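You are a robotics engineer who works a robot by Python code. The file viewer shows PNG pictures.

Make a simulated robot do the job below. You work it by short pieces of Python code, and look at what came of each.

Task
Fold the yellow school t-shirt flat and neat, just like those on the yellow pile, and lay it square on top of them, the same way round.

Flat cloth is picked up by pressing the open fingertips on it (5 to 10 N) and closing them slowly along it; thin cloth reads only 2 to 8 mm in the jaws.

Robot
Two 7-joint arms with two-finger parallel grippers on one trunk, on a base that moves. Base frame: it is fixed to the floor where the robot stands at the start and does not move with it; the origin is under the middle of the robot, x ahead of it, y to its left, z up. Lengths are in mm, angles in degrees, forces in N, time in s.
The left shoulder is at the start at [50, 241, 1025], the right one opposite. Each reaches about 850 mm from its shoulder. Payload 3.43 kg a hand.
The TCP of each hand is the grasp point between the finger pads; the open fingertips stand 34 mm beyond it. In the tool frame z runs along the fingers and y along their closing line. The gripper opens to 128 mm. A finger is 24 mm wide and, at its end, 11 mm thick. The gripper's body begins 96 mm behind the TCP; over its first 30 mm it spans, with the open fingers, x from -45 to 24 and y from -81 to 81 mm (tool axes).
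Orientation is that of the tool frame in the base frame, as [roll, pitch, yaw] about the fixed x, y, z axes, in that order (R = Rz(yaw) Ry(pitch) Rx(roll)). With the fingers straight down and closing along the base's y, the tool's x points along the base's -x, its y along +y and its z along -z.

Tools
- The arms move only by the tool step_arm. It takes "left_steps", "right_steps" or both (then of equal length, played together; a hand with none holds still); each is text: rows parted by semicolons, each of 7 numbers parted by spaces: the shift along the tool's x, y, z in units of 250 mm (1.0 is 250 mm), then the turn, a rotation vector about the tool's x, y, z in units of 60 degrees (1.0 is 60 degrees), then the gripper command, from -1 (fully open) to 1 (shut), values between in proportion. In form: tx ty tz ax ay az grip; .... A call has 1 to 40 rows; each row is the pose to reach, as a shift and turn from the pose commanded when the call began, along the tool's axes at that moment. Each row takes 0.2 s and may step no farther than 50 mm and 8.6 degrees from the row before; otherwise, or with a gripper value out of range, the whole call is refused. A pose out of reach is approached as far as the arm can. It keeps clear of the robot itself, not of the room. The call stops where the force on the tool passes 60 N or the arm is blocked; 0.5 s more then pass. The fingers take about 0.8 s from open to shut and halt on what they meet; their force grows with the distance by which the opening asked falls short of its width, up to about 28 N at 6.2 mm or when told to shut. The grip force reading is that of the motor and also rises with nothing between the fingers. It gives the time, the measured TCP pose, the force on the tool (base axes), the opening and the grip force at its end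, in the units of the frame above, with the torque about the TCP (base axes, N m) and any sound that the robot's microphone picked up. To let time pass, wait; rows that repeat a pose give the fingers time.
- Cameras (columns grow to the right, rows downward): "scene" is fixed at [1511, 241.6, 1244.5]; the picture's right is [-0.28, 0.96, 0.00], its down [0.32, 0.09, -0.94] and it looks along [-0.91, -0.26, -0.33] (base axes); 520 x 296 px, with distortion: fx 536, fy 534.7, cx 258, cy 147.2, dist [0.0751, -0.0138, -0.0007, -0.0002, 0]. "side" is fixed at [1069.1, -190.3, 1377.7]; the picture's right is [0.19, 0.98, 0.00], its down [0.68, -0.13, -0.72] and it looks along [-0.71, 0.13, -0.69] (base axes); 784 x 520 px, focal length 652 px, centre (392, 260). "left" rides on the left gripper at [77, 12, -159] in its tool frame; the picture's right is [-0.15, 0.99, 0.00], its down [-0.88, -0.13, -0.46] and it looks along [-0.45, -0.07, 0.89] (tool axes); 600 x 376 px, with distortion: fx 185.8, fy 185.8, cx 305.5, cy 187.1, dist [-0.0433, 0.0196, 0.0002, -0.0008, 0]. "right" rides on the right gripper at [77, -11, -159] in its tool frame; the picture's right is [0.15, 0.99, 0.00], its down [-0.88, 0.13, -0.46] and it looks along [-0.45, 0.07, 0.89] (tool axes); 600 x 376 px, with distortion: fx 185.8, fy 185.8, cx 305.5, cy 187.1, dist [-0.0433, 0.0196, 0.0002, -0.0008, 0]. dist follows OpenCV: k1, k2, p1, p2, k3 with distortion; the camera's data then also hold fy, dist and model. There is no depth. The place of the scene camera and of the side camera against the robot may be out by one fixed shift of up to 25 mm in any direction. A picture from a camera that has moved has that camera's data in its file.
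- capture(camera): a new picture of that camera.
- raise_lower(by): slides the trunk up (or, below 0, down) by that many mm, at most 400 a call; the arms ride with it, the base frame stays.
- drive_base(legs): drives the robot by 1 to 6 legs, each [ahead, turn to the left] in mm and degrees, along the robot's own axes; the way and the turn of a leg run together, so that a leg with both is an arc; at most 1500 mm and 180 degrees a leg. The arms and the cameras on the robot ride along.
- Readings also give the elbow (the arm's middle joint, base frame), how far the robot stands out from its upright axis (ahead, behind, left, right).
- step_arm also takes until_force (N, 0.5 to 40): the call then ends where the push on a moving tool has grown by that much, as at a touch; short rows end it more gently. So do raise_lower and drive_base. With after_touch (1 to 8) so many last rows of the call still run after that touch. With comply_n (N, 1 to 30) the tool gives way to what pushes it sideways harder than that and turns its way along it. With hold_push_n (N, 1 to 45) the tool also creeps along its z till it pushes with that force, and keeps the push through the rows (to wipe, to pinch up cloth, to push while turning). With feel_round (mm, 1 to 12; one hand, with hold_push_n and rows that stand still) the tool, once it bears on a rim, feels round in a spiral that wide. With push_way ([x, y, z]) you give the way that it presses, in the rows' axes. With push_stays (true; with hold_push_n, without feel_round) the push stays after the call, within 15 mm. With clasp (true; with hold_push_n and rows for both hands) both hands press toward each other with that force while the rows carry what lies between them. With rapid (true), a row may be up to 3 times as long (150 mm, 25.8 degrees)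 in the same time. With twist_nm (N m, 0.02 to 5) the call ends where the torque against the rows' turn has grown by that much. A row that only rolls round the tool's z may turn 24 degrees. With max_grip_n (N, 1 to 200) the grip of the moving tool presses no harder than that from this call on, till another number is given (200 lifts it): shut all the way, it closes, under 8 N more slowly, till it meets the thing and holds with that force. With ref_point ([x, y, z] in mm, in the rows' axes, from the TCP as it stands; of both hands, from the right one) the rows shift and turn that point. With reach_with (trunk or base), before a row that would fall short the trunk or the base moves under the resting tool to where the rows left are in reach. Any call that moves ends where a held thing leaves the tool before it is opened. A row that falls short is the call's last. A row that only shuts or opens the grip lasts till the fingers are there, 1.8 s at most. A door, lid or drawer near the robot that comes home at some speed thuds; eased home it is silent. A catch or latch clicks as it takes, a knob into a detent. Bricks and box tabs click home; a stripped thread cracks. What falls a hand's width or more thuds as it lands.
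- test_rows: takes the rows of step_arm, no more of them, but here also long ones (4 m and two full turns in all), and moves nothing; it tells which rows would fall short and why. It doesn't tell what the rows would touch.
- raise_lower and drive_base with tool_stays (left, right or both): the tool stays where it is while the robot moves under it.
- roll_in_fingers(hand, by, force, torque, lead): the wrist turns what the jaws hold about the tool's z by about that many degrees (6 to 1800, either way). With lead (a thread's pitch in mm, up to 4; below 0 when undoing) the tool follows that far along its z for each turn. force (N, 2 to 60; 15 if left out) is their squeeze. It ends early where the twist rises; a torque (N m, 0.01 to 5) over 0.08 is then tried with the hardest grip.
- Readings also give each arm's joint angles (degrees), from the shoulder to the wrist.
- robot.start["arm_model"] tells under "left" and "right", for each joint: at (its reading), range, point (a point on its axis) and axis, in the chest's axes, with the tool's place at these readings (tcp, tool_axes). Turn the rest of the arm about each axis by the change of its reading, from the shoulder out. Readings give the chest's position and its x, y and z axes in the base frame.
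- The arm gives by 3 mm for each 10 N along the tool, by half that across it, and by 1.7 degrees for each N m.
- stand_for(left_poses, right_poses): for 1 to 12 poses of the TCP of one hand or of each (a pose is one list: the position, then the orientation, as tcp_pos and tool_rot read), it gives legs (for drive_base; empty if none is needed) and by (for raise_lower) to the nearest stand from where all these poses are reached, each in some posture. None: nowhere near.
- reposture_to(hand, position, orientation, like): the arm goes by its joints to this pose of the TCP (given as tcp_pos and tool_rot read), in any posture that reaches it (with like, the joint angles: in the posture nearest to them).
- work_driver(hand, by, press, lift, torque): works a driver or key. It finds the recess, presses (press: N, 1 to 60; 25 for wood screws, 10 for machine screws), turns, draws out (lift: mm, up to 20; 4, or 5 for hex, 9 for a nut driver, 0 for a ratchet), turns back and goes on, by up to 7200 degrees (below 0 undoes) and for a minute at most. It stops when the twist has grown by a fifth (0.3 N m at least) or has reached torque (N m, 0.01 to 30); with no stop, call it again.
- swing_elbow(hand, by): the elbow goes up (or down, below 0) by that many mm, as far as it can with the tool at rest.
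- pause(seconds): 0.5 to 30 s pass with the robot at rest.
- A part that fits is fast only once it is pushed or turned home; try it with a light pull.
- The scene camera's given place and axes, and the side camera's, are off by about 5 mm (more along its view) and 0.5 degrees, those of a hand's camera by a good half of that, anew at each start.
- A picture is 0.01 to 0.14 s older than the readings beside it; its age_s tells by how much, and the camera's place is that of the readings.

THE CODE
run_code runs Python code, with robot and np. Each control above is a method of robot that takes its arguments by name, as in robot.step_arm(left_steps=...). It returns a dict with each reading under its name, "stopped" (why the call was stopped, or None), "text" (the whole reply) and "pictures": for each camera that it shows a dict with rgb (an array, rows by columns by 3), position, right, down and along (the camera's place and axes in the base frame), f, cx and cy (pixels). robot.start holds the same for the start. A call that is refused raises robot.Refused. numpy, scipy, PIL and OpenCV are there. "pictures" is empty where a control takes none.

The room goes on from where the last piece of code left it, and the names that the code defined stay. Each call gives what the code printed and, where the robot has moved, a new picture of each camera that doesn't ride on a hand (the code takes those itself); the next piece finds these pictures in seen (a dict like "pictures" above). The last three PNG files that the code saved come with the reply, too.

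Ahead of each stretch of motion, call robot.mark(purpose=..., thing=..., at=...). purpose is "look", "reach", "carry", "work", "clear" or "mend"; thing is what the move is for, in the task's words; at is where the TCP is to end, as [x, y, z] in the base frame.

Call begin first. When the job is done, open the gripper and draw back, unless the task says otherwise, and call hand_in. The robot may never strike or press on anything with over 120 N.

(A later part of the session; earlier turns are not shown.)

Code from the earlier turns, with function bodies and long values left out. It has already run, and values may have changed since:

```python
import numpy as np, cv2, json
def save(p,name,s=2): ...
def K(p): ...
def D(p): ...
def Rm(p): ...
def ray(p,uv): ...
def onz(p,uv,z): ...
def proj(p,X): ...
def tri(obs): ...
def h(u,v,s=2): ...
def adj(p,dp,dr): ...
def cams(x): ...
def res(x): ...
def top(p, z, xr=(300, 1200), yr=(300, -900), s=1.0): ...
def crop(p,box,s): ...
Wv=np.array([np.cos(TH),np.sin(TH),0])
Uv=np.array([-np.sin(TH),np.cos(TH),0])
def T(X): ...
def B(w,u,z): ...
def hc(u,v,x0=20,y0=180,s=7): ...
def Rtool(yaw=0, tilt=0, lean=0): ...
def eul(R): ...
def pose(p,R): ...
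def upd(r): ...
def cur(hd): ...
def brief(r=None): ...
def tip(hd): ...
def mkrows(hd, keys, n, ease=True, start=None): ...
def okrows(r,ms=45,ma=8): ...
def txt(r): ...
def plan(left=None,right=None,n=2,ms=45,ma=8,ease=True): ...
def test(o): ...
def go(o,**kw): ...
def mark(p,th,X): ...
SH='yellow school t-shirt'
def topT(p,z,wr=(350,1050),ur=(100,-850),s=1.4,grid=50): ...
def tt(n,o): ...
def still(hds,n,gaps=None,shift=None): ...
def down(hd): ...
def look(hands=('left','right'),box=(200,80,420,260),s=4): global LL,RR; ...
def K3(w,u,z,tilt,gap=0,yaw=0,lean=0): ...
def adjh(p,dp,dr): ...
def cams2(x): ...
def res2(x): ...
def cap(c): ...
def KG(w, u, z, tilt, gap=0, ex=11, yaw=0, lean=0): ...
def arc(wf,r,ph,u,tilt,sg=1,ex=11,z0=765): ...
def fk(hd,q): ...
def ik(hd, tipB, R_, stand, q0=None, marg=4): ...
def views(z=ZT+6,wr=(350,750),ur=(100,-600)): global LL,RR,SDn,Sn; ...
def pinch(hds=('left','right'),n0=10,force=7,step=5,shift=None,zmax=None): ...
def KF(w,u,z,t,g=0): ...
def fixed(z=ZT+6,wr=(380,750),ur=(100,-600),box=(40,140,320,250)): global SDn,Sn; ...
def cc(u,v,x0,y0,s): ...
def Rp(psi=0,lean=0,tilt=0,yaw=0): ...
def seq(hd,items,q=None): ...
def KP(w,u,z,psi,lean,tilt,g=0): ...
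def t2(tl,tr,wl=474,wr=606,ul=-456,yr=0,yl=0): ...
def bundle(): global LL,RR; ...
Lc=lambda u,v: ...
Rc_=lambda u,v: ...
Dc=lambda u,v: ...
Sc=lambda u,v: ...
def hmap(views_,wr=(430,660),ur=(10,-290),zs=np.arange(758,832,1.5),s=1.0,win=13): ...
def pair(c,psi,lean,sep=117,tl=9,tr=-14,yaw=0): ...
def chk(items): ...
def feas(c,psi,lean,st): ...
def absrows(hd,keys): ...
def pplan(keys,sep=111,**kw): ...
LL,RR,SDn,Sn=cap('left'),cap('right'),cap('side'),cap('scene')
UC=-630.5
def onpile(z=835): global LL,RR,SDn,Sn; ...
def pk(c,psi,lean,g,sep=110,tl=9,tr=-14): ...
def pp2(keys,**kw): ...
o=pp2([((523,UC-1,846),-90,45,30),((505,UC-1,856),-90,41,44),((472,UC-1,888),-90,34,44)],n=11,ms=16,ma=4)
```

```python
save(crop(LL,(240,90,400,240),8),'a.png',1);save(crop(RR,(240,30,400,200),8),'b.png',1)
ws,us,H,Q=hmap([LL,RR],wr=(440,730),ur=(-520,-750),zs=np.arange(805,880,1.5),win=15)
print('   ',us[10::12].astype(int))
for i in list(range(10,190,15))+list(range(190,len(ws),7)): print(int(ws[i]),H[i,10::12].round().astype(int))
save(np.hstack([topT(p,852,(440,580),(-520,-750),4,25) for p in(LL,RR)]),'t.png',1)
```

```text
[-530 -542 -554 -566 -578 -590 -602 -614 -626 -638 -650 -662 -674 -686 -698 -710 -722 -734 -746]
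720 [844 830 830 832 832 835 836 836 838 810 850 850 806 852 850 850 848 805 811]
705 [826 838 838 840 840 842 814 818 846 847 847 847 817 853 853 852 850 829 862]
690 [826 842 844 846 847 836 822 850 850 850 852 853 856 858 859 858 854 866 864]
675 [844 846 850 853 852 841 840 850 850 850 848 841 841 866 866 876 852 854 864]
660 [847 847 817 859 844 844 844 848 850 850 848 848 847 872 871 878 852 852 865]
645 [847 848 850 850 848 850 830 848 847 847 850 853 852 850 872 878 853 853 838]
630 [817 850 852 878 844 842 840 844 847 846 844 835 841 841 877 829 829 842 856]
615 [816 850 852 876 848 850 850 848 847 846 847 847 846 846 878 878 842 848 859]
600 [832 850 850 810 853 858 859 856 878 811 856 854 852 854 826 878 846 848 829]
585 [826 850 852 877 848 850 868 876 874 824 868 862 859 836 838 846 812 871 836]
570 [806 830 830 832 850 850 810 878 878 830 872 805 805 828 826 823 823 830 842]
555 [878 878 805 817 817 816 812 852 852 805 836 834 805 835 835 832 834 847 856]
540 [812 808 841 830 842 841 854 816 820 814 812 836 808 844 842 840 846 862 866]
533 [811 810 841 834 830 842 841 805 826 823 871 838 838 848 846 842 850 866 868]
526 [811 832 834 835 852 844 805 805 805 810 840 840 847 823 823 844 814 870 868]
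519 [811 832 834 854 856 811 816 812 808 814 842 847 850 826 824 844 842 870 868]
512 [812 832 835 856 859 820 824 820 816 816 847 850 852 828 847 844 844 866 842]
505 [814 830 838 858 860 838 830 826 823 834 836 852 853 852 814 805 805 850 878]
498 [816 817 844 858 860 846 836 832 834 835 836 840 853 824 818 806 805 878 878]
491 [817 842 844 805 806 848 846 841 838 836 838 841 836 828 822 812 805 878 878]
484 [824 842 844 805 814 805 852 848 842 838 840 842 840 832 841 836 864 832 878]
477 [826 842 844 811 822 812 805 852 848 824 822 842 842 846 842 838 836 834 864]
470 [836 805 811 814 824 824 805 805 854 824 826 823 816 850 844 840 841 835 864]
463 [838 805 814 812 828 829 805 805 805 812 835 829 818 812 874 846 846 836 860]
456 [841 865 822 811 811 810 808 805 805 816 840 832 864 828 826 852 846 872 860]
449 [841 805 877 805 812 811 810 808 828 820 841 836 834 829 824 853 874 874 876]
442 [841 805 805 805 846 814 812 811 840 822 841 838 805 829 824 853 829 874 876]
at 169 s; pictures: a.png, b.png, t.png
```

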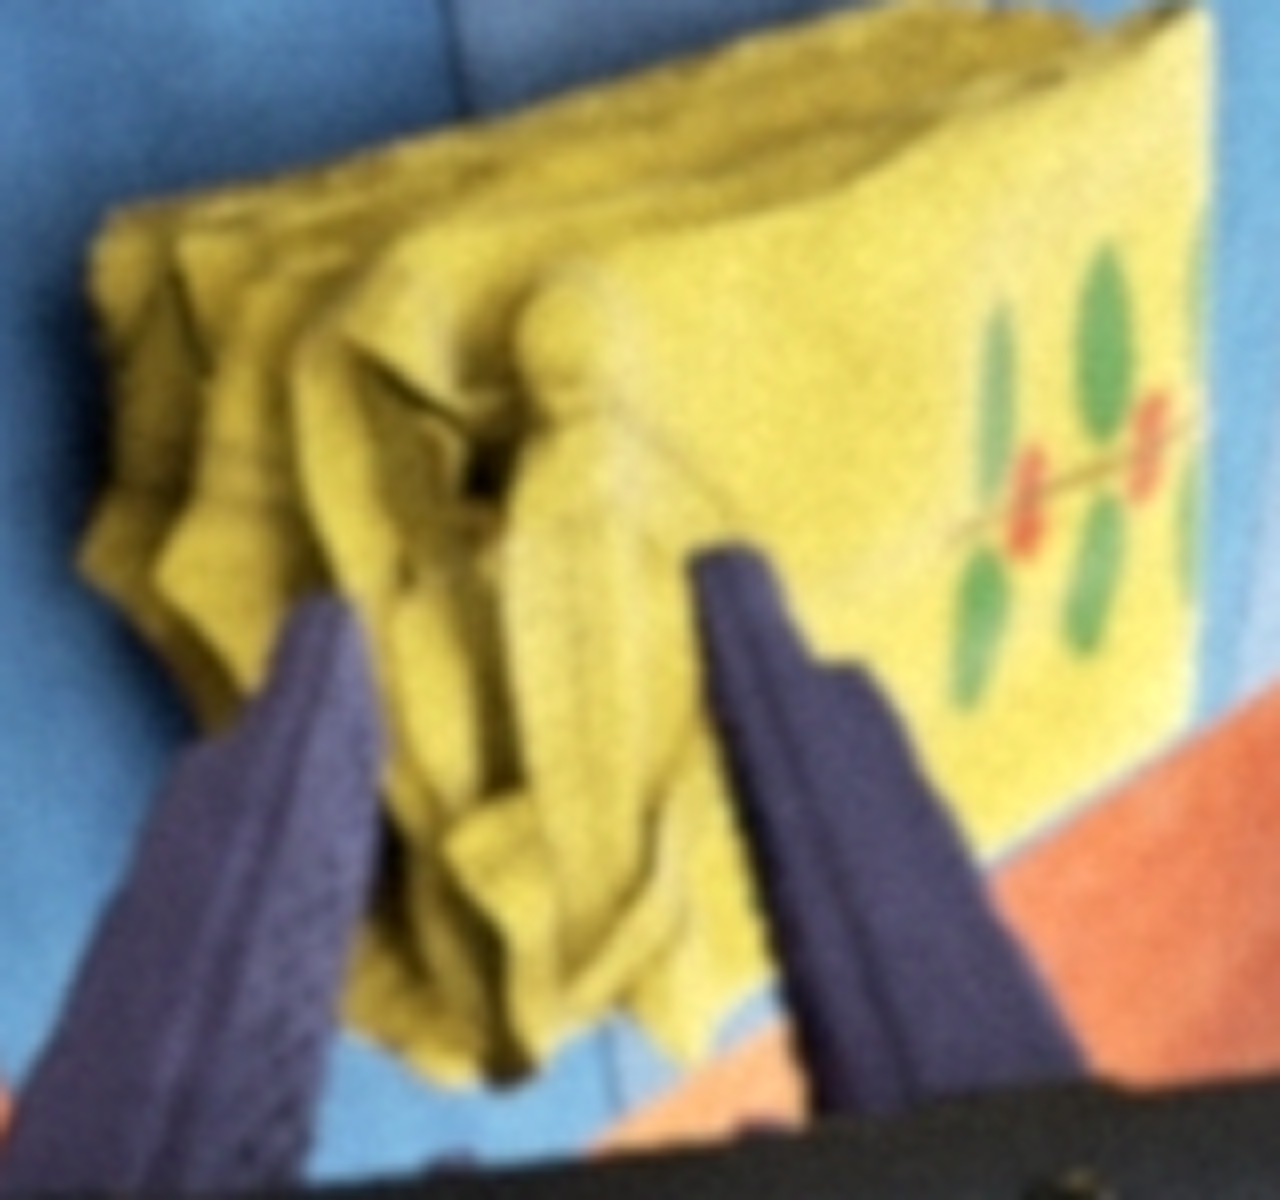

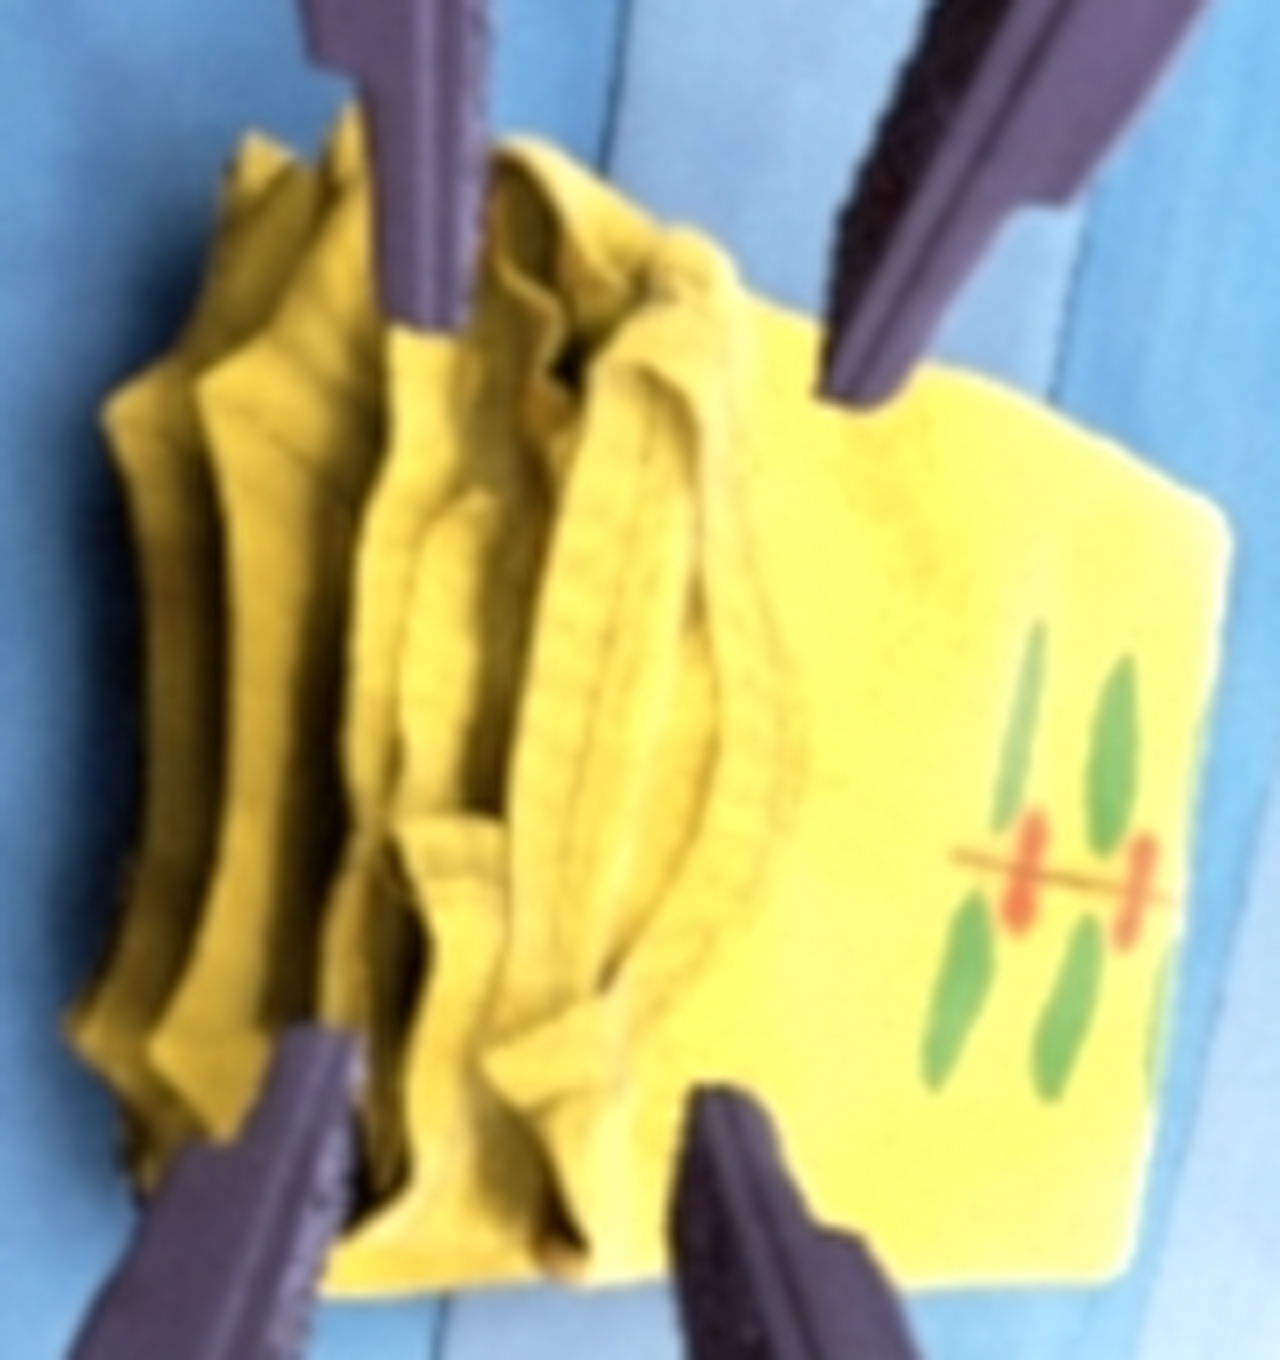

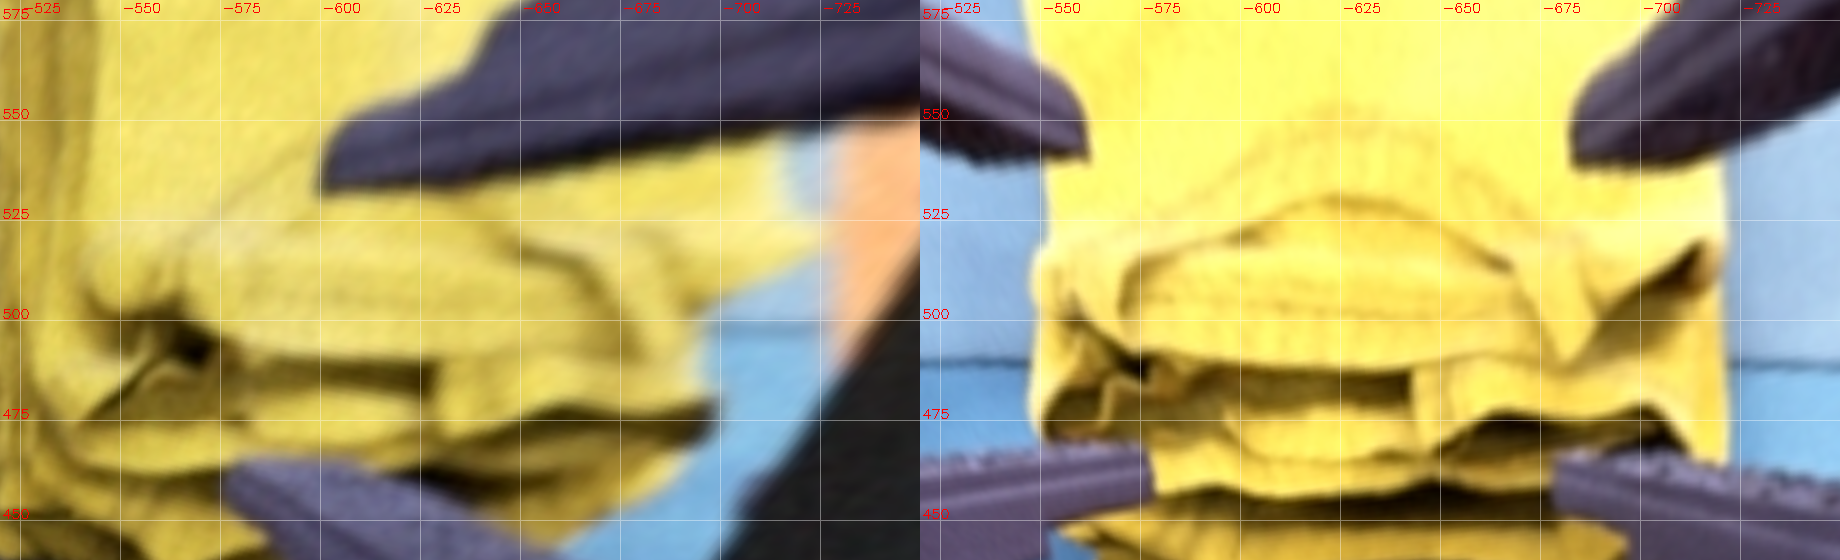

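```python
onpile(850)
```

```text
at 169 s; pictures: c.png, h.png, t.png
```

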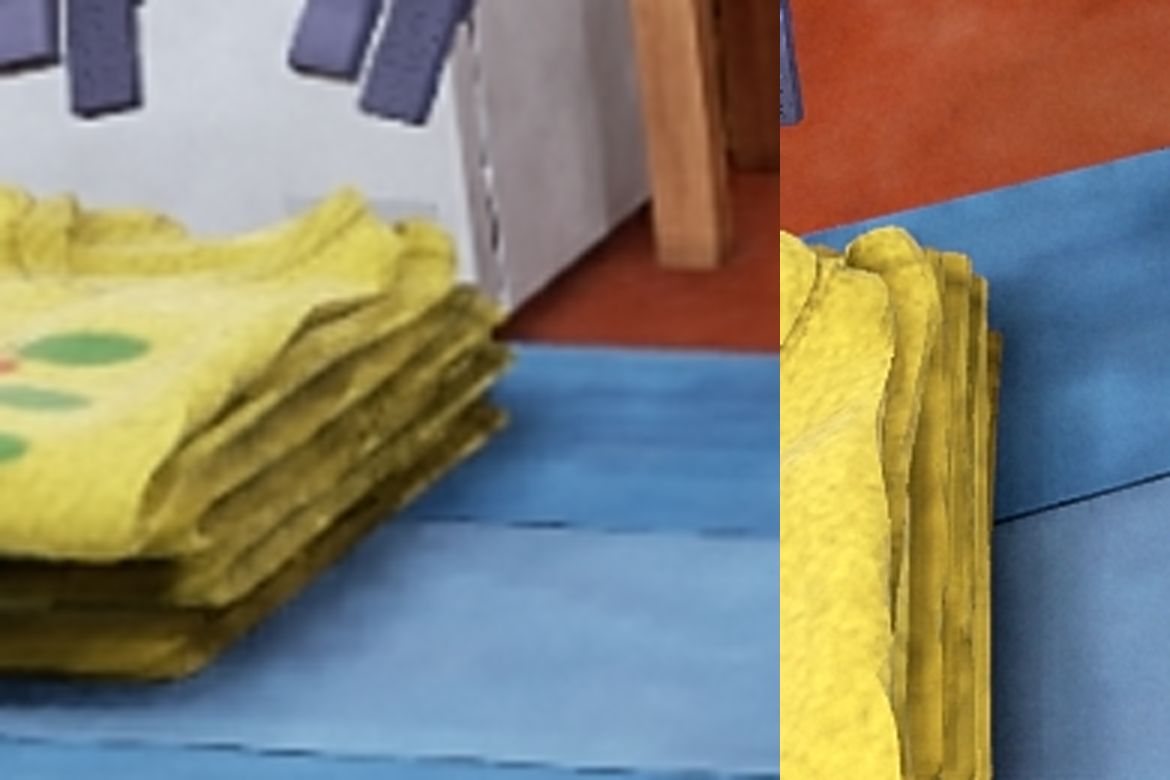

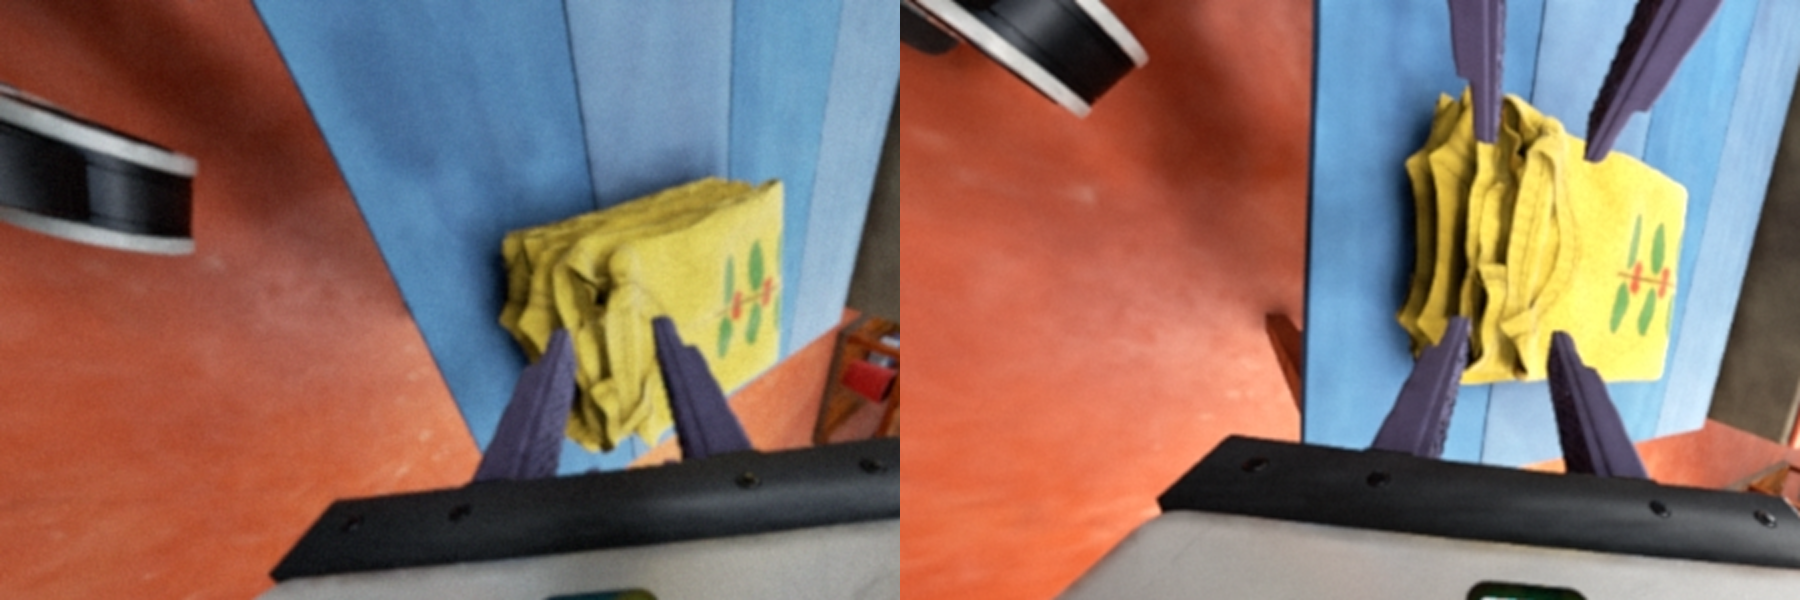

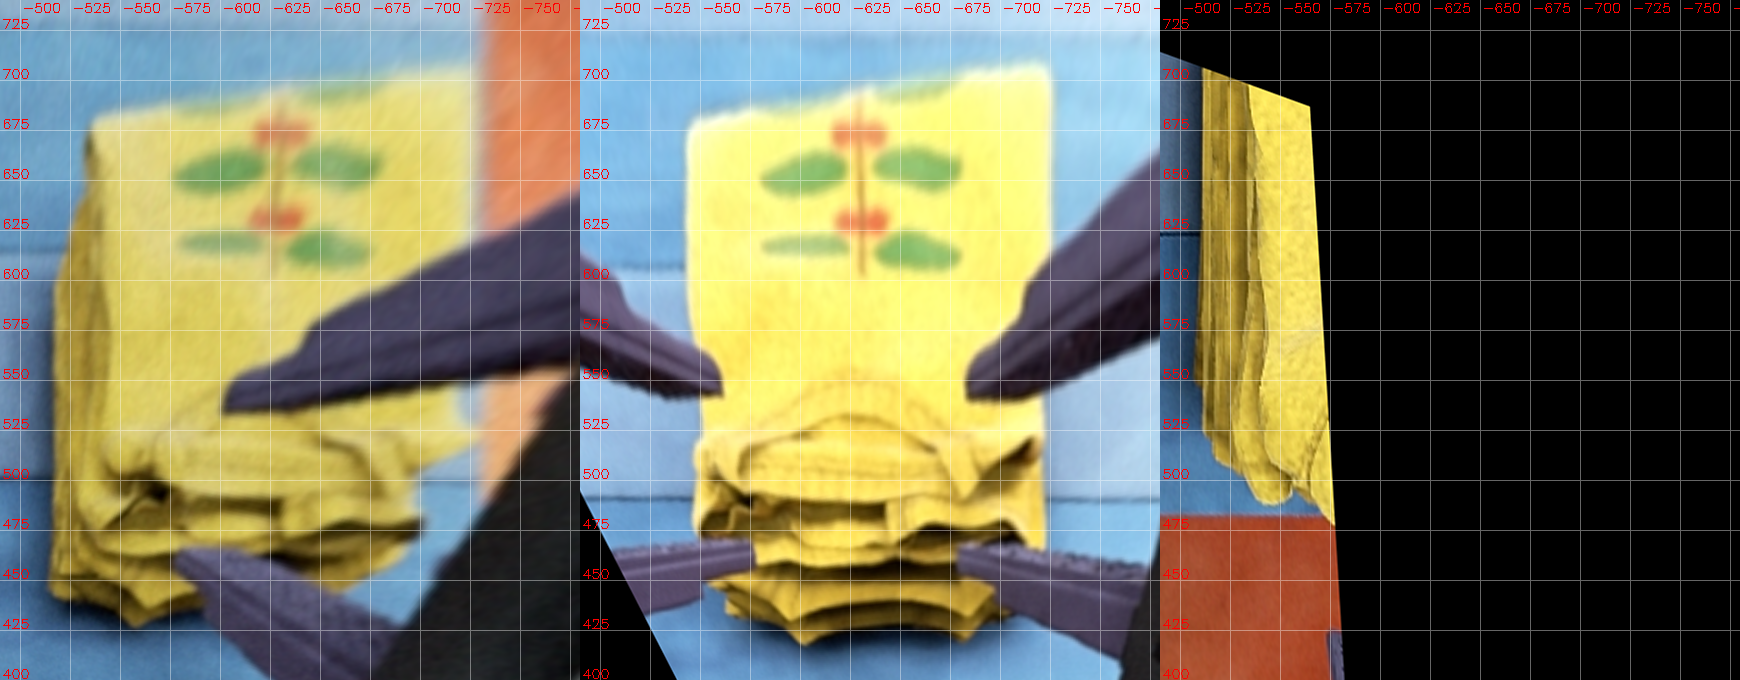

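```python
def avgcap(c,n=4):
    ps=[cap(c) for _ in range(n)];p=dict(ps[0]);p['rgb']=np.mean([q['rgb'].astype(float) for q in ps],0).round().astype(np.uint8);return p
LL,RR,SDn,Sn=avgcap('left'),avgcap('right'),avgcap('side'),avgcap('scene')
def enh(im,g=1.0):
    x=im.astype(np.float32);x=x+g*(x-cv2.GaussianBlur(x,(0,0),8));return np.clip(x,0,255).astype(np.uint8)
save(enh(crop(LL,(240,95,345,235),8)),'a.png',1)
save(enh(crop(RR,(240,35,345,205),7)),'b.png',1)
save(np.hstack([enh(crop(Sn,(0,125,100,235),8)),enh(crop(SDn,(0,320,90,496),5))]),'c.png',1)
print(T(LL['position']),T(RR['position']))
```

```text
[ 381.3 -470.6 1045.8] [ 345.  -658.8 1055.9]
at 169 s; pictures: a.png, b.png, c.png
```

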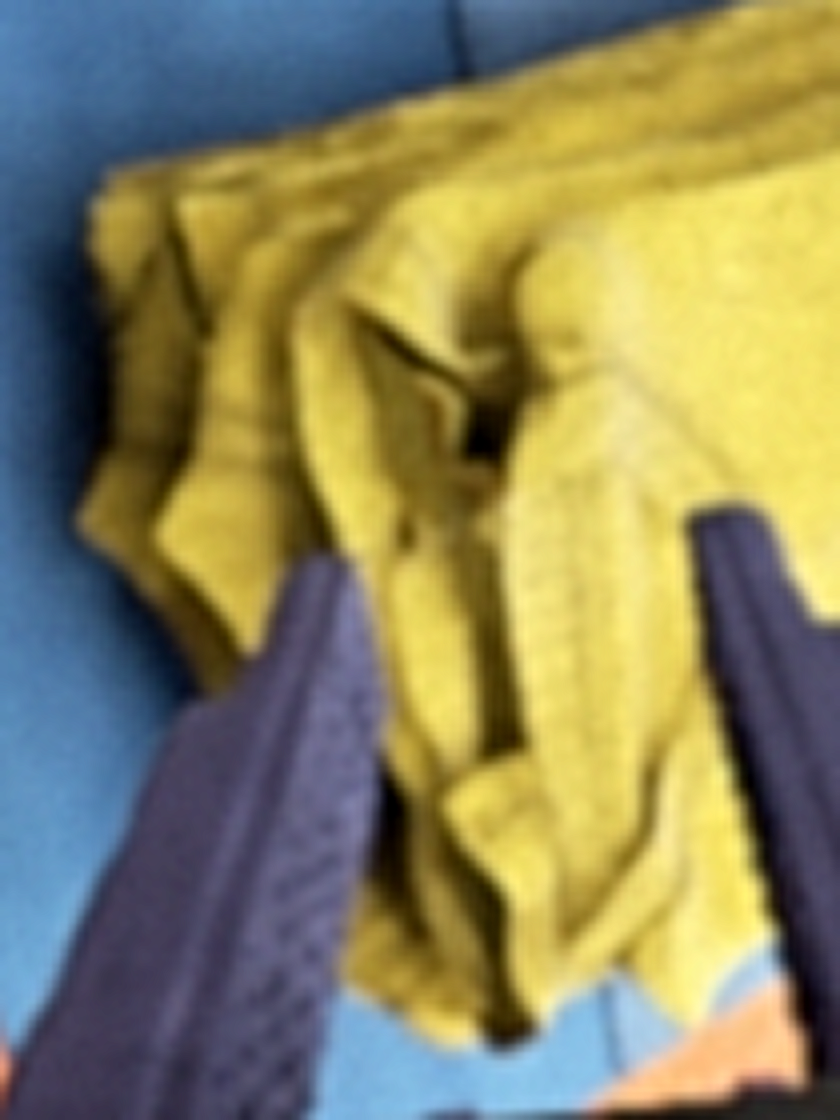

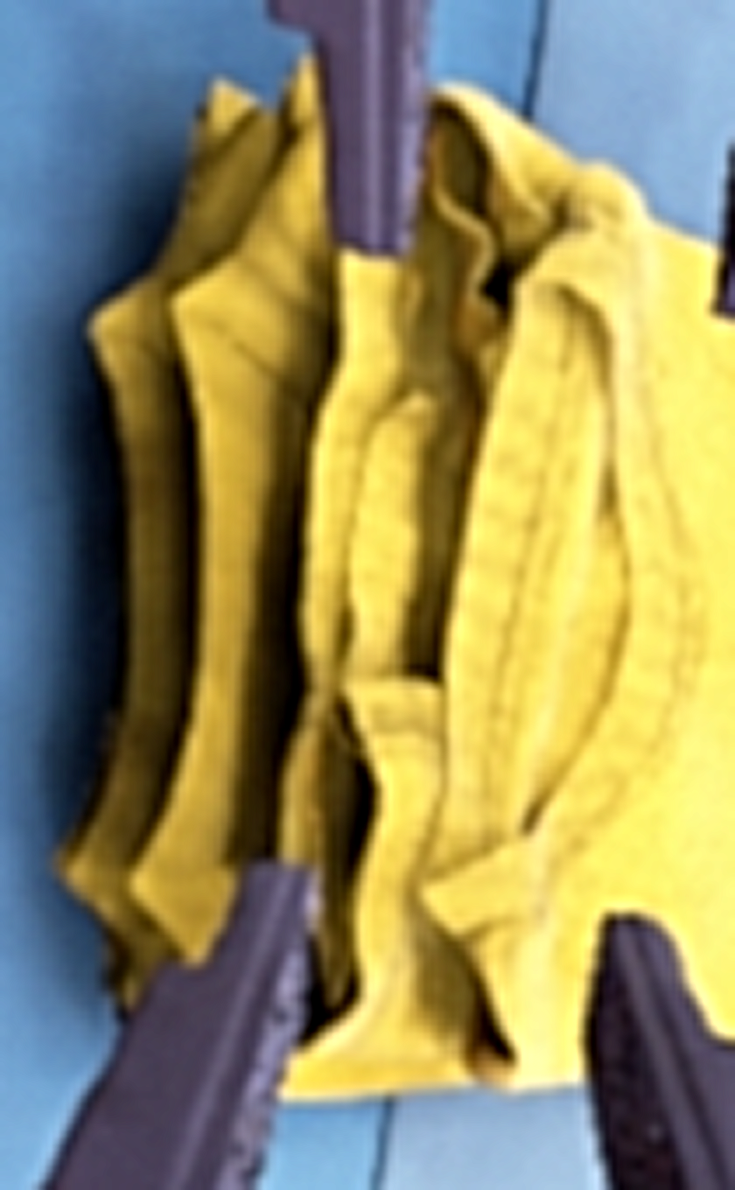

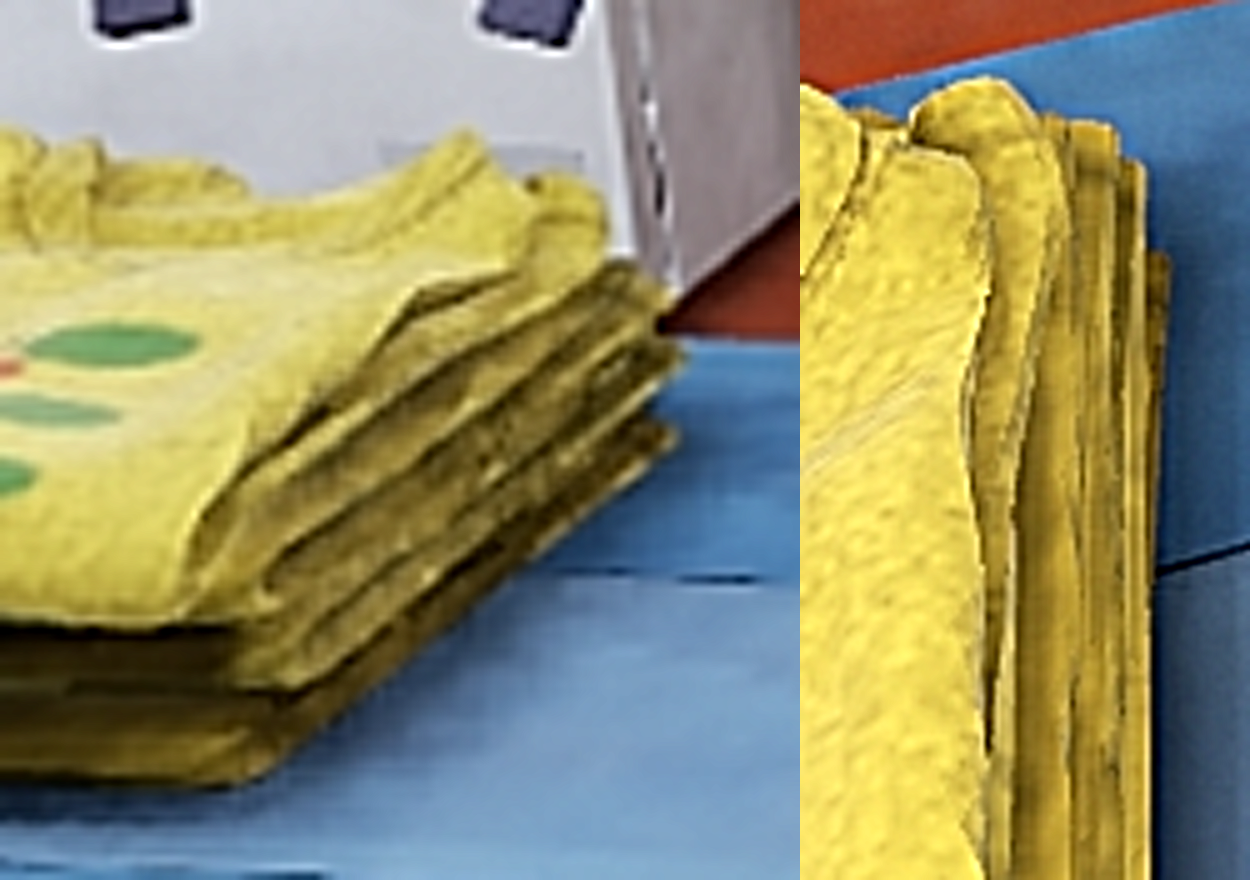

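```python
ws,us,Z,Q=hmap([LL,RR],wr=(440,580),ur=(-520,-740),zs=np.arange(795,875,1.0),s=1.0,win=11)
np.set_printoptions(linewidth=250)
ui=[i for i,u in enumerate(us) if int(round(-u))%10==0]
print('    ',' '.join('%4d'%us[i] for i in ui))
for j,w in enumerate(ws):
    if int(round(w))%5==0: print('%4d'%w,' '.join(('%4d'%Z[j,i] if Q[j,i]>0.55 else '   .') for i in ui))
import matplotlib
```

```text
-520 -530 -540 -550 -560 -570 -580 -590 -600 -610 -620 -630 -640 -650 -660 -670 -680 -690 -700 -710 -720 -730
 580  807  807    .    .    .  847  849  872  849  861    .    .  828  826    .    .    .  840  845  805  809  814
 575  806  807    .    .    .  846  848    .    .    .    .    .  828    .    .    .    .    .  795  806  817    .
 570  806  806    .  831    .    .    .    .  809    .    .    .    .    .    .    .    .    .  825  822  822    .
 565  806  806    .  831    .    .    .    .  810    .    .    .    .    .    .    .    .    .  828  826  827  834
 560  807  807    .    .    .    .    .    .  811  799    .    .    .    .    .    .    .  832  832  829  829  836
 555  809    .    .    .    .    .    .    .  812  805    .    .  799    .    .    .    .  835  835  832  832  847
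 550  811    .    .    .    .    .    .    .  813  810  854    .  804  801    .    .    .  839  837  834  840  849
 545  812    .    .    .    .    .    .    .  815  813    .    .    .    .    .    .    .  842    .    .    .  851
 540  813    .    .    .    .    .    .    .    .    .    .    .    .    .    .    .    .    .    .    .    .    .
 535    .    .    .    .    .    .    .    .    .    .    .    .    .    .    .    .    .    .    .    .    .    .
 530    .    .    .    .    .    .    .    .    .    .    .    .    .    .  838    .    .    .    .    .    .    .
 525    .    .    .    .    .    .    .    .  795    .    .    .    .  837  840    .    .    .    .    .    .    .
 520  811    .    .  833    .    .    .    .    .  813  809    .    .  841  845  849    .    .    .    .    .    .
 515  811  811    .  834    .    .    .    .  822  819  813  810    .    .  849  851    .    .    .    .    .    .
 510  796    .    .  835    .    .    .    .  827  823  818  816    .    .    .  852    .    .    .    .    .    .
 505    .    .  829    .    .    .    .    .  832  827  824  822    .    .    .  852  852    .    .    .  797    .
 500    .    .    .    .    .    .    .  844  836  832  829  829  835    .    .    .  853  820    .  803  801    .
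 495    .    .    .    .  824    .    .  847  841  839  835  836  836    .    .    .  829  823  816  808    .    .
 490    .    .    .  844  798  802    .  848  848  846  842  839  837    .    .  795  831  826  842  813    .    .
 485    .    .    .  844  800  808  813  797  795  795  848  841  838  838  842  840  833  830  843  827    .    .
 480    .    .    .  844  805  813  819  805  798    .  848    .    .  840  843  842  837  845  842  837    .    .
 475    .    .  795  844  810  820  822  814  802    .    .    .    .  822  843  813  806  847  842  838    .    .
 470    .    .  796    .  813  823  825  821    .    .    .    .    .  828  825  820  813  809  843    .    .    .
 465    .    .  795  811  815  812  828  828  804    .    .    .    .  837  830  821  857    .    .    .    .    .
 460    .    .  795  865  818  811  811  808  806  804    .    .  812  841  831  821    .    .    .    .    .    .
 455    .    .    .  871  795  811  812  809  808  806    .    .  814    .    .    .    .    .    .    .    .    .
 450  795    .    .    .  795    .  813  811  810    .    .    .    .    .    .    .    .    .    .    .    .    .
 445  795    .    .  795  795  795    .    .    .    .    .    .    .    .  839  803  796    .    .    .    .  830
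Traceback (most recent call last):
  File "code69", line 7, in <module>
    import matplotlib
ModuleNotFoundError: No module named 'matplotlib'
at 169 s; pictures: none, as the robot has not moved
```

```python
def K2(l,r,lean,g,tl=9,tr=-14):
    return (B(*l),Rp(-90,lean,tl),g),(B(*r),Rp(-90,lean,tr),g)
def P2(keys,**kw):
    ab=[K2(*k) for k in keys];return plan(left=[a for a,b in ab],right=[b for a,b in ab],**kw)
for ln in (42,46,52):
    o=P2([((484,-576,880),(484,-688,880),ln,50),((519,-576,846),(519,-688,846),ln,50),((480,-576,843),(482,-688,843),ln+3,50),((450,-576,865),(450,-688,865),ln+3,50)],n=16)
    test(o)
La=lambda u,v: cc(u,v,240,95,8); Rb=lambda u,v: cc(u,v,240,35,7); Sc=lambda u,v: cc(u,v,0,125,8); Sd=lambda u,v: cc(u-800,v,0,320,5)
tt('Rtip',[(LL,La(560,968)),(RR,Rb(425,895))])
tt('Rsh',[(LL,La(690,1020)),(RR,Rb(515,1085))])
tt('Rhemflap corner',[(LL,La(445,800)),(RR,Rb(345,682))])
tt('Lhemflap corner',[(LL,La(420,540)),(RR,Rb(420,400))])
tt('Ltip',[(LL,La(600,375)),(RR,Rb(570,255)),(Sn,Sc(465,132))])
tt('Ltip2',[(LL,La(515,430)),(RR,Rb(520,275))])
tt('L wavy',[(LL,La(463,410)),(RR,Rb(493,250))])
tt('L wavy2',[(LL,La(420,380)),(RR,Rb(440,205))])
tt('L wavy3',[(LL,La(490,520)),(RR,Rb(485,350))])
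tt('L arch end',[(LL,La(500,360)),(RR,Rb(548,215))])
print(cur('left')[1].T@Wv, cur('left')[1].T@Uv)
```

```text
16 rows: every row is in reach
16 rows: left hand would fall short: row 14, 15, 16 (row 14: the arm would meet the robot's body; short by 6.0 mm and 0.0 degrees; no clear posture reaches the last pose from here; it does with the base -100.0 mm ahead and 0.0 to the left; it does with the tool turned by [-1.0, 15.0, -2.0] degrees about the base axes; with reach_with the robot looks for a place from which the rows are in reach)
16 rows: left hand would fall short: row 11, 12, 13, 14, 15, 16 (row 11: the arm would meet the robot's body; short by 6.0 mm and 0.0 degrees; no clear posture reaches the last pose from here; it does with the tool turned by [-1.0, 15.0, -1.0] degrees about the base axes; with reach_with the robot looks for a place from which the rows are in reach)
Rtip [ 486.8 -681.2  856.4] [array([0.5, 0. ]), array([-0.5, -0.2])]
Rsh [ 517.1 -719.2  855.7] [array([0.3, 0. ]), array([-0.3, -0.1])]
Rhemflap corner [ 478.2 -644.6  835.5] [array([-0.5,  0. ]), array([0.6, 0.2])]
Lhemflap corner [ 486.5 -591.2  833.9] [array([ 0.2, -0. ]), array([-0.1, -0.1])]
Ltip [ 503.9 -563.8  860.8] [array([-3.9,  2.9]), array([ 5.3, -1.8]), array([-0. ,  1.2])]
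Ltip2 [ 497.1 -569.8  849.8] [array([-1.8,  0.1]), array([1.8, 0.5])]
L wavy [ 492.4 -565.9  844.7] [array([-0.8,  0. ]), array([0.8, 0.3])]
L wavy2 [ 486.2 -560.   839.2] [array([-2.5,  0.2]), array([2.5, 0.8])]
L wavy3 [ 490.9 -584.   849.2] [array([-1.,  0.]), array([1. , 0.3])]
L arch end [ 499.1 -558.5  849.2] [array([-0.2, -0. ]), array([0.2, 0.1])]
[0.08989795 0.82918808 0.55169329] [ 0.9878122  -0.0035619  -0.15560967]
at 169 s; pictures: scene, side
```

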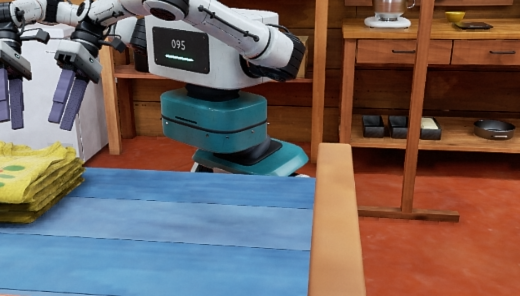

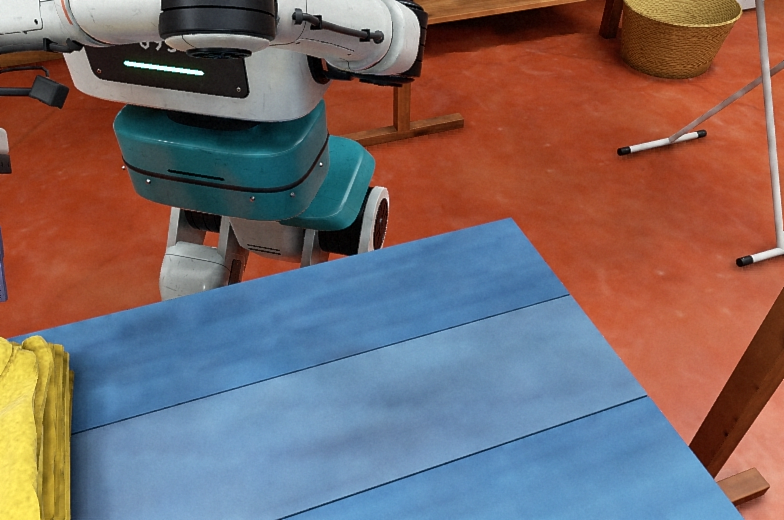

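```python
def P2(keys,**kw):
    ab=[K2(*k,tl=11,tr=-15) for k in keys];return plan(left=[a for a,b in ab],right=[b for a,b in ab],**kw)
o=P2([((488,-584,880),(489,-690,881),41,50),((501.5,-585,866),(503,-690,867.5),42,50)],n=5)
test(o)
o2=P2([((488,-584,880),(489,-690,881),41,50),((519,-586,846.5),(521,-690,848),42,50),((482,-589,843),(485,-693,843),45,0),((455,-589,862),(455,-693,862),44,40)],n=15)
test(o2)
```

```text
5 rows: every row is in reach
15 rows: every row is in reach
at 169 s; pictures: scene, side
```

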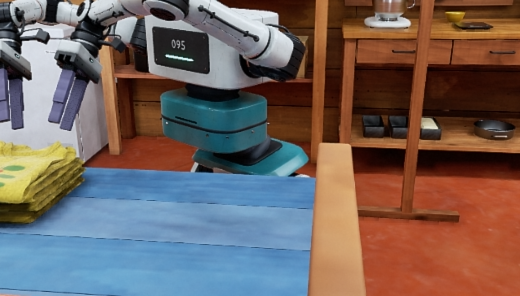

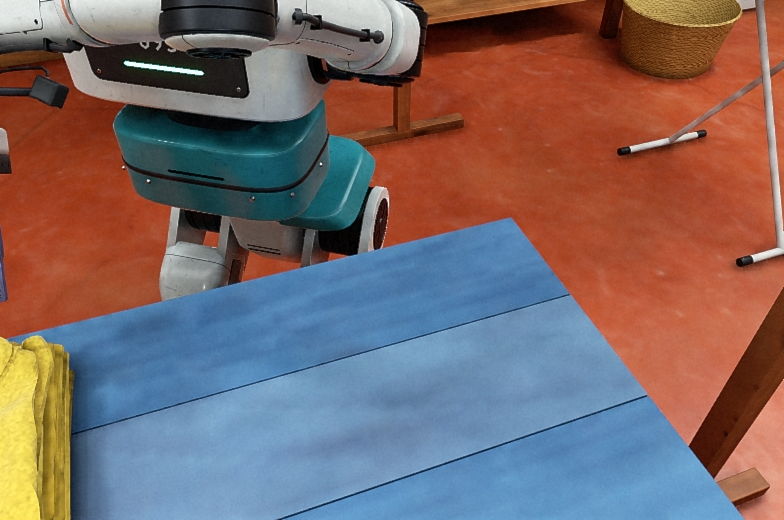

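```python
mark('mend',SH,B(503,-690,867.5)-34*Rp(-90,42,-15)[:,2])
go(o)
def look(z=848):
    global LL,RR,SDn,Sn
    LL,RR,SDn,Sn=avgcap('left',3),avgcap('right',3),avgcap('side',2),avgcap('scene',3)
    save(np.hstack([enh(crop(LL,(230,80,410,250),5),.7),enh(crop(RR,(230,40,410,210),5),.7)]),'h.png',1)
    save(np.hstack([enh(crop(Sn,(0,115,110,235),7),.7),enh(crop(SDn,(0,310,100,520),4),.7)]),'c.png',1)
    save(np.hstack([topT(p,z,(400,740),(-490,-780),2,25) for p in(LL,RR,SDn)]),'t.png',1)
look()
```

```text
t 170.7 stopped None base [ 147.9 -272.8    0. ] -24.8 chest z 1024.9
left tip [ 501.4 -584.6  864.7] z [ 0.66 -0.19 -0.73] F [-2.7, -1.9, 1.5] gap 50.0 gf 0.1 elb [ 501.3 -313.9 1165. ] q [118.8, -10.7, -105.4, 96.7, -99.7, 90.6, -134.3]
right tip [ 504.  -689.9  867.5] z [ 0.64  0.26 -0.72] F [-0.8, 1.2, -0.4] gap 50.3 gf 0.0 elb [  34.  -804.2 1079. ] q [111.5, 61.3, -109.6, 109.8, -70.3, 43.1, -88.5]
at 171 s; pictures: scene, side, h.png, c.png, t.png
```

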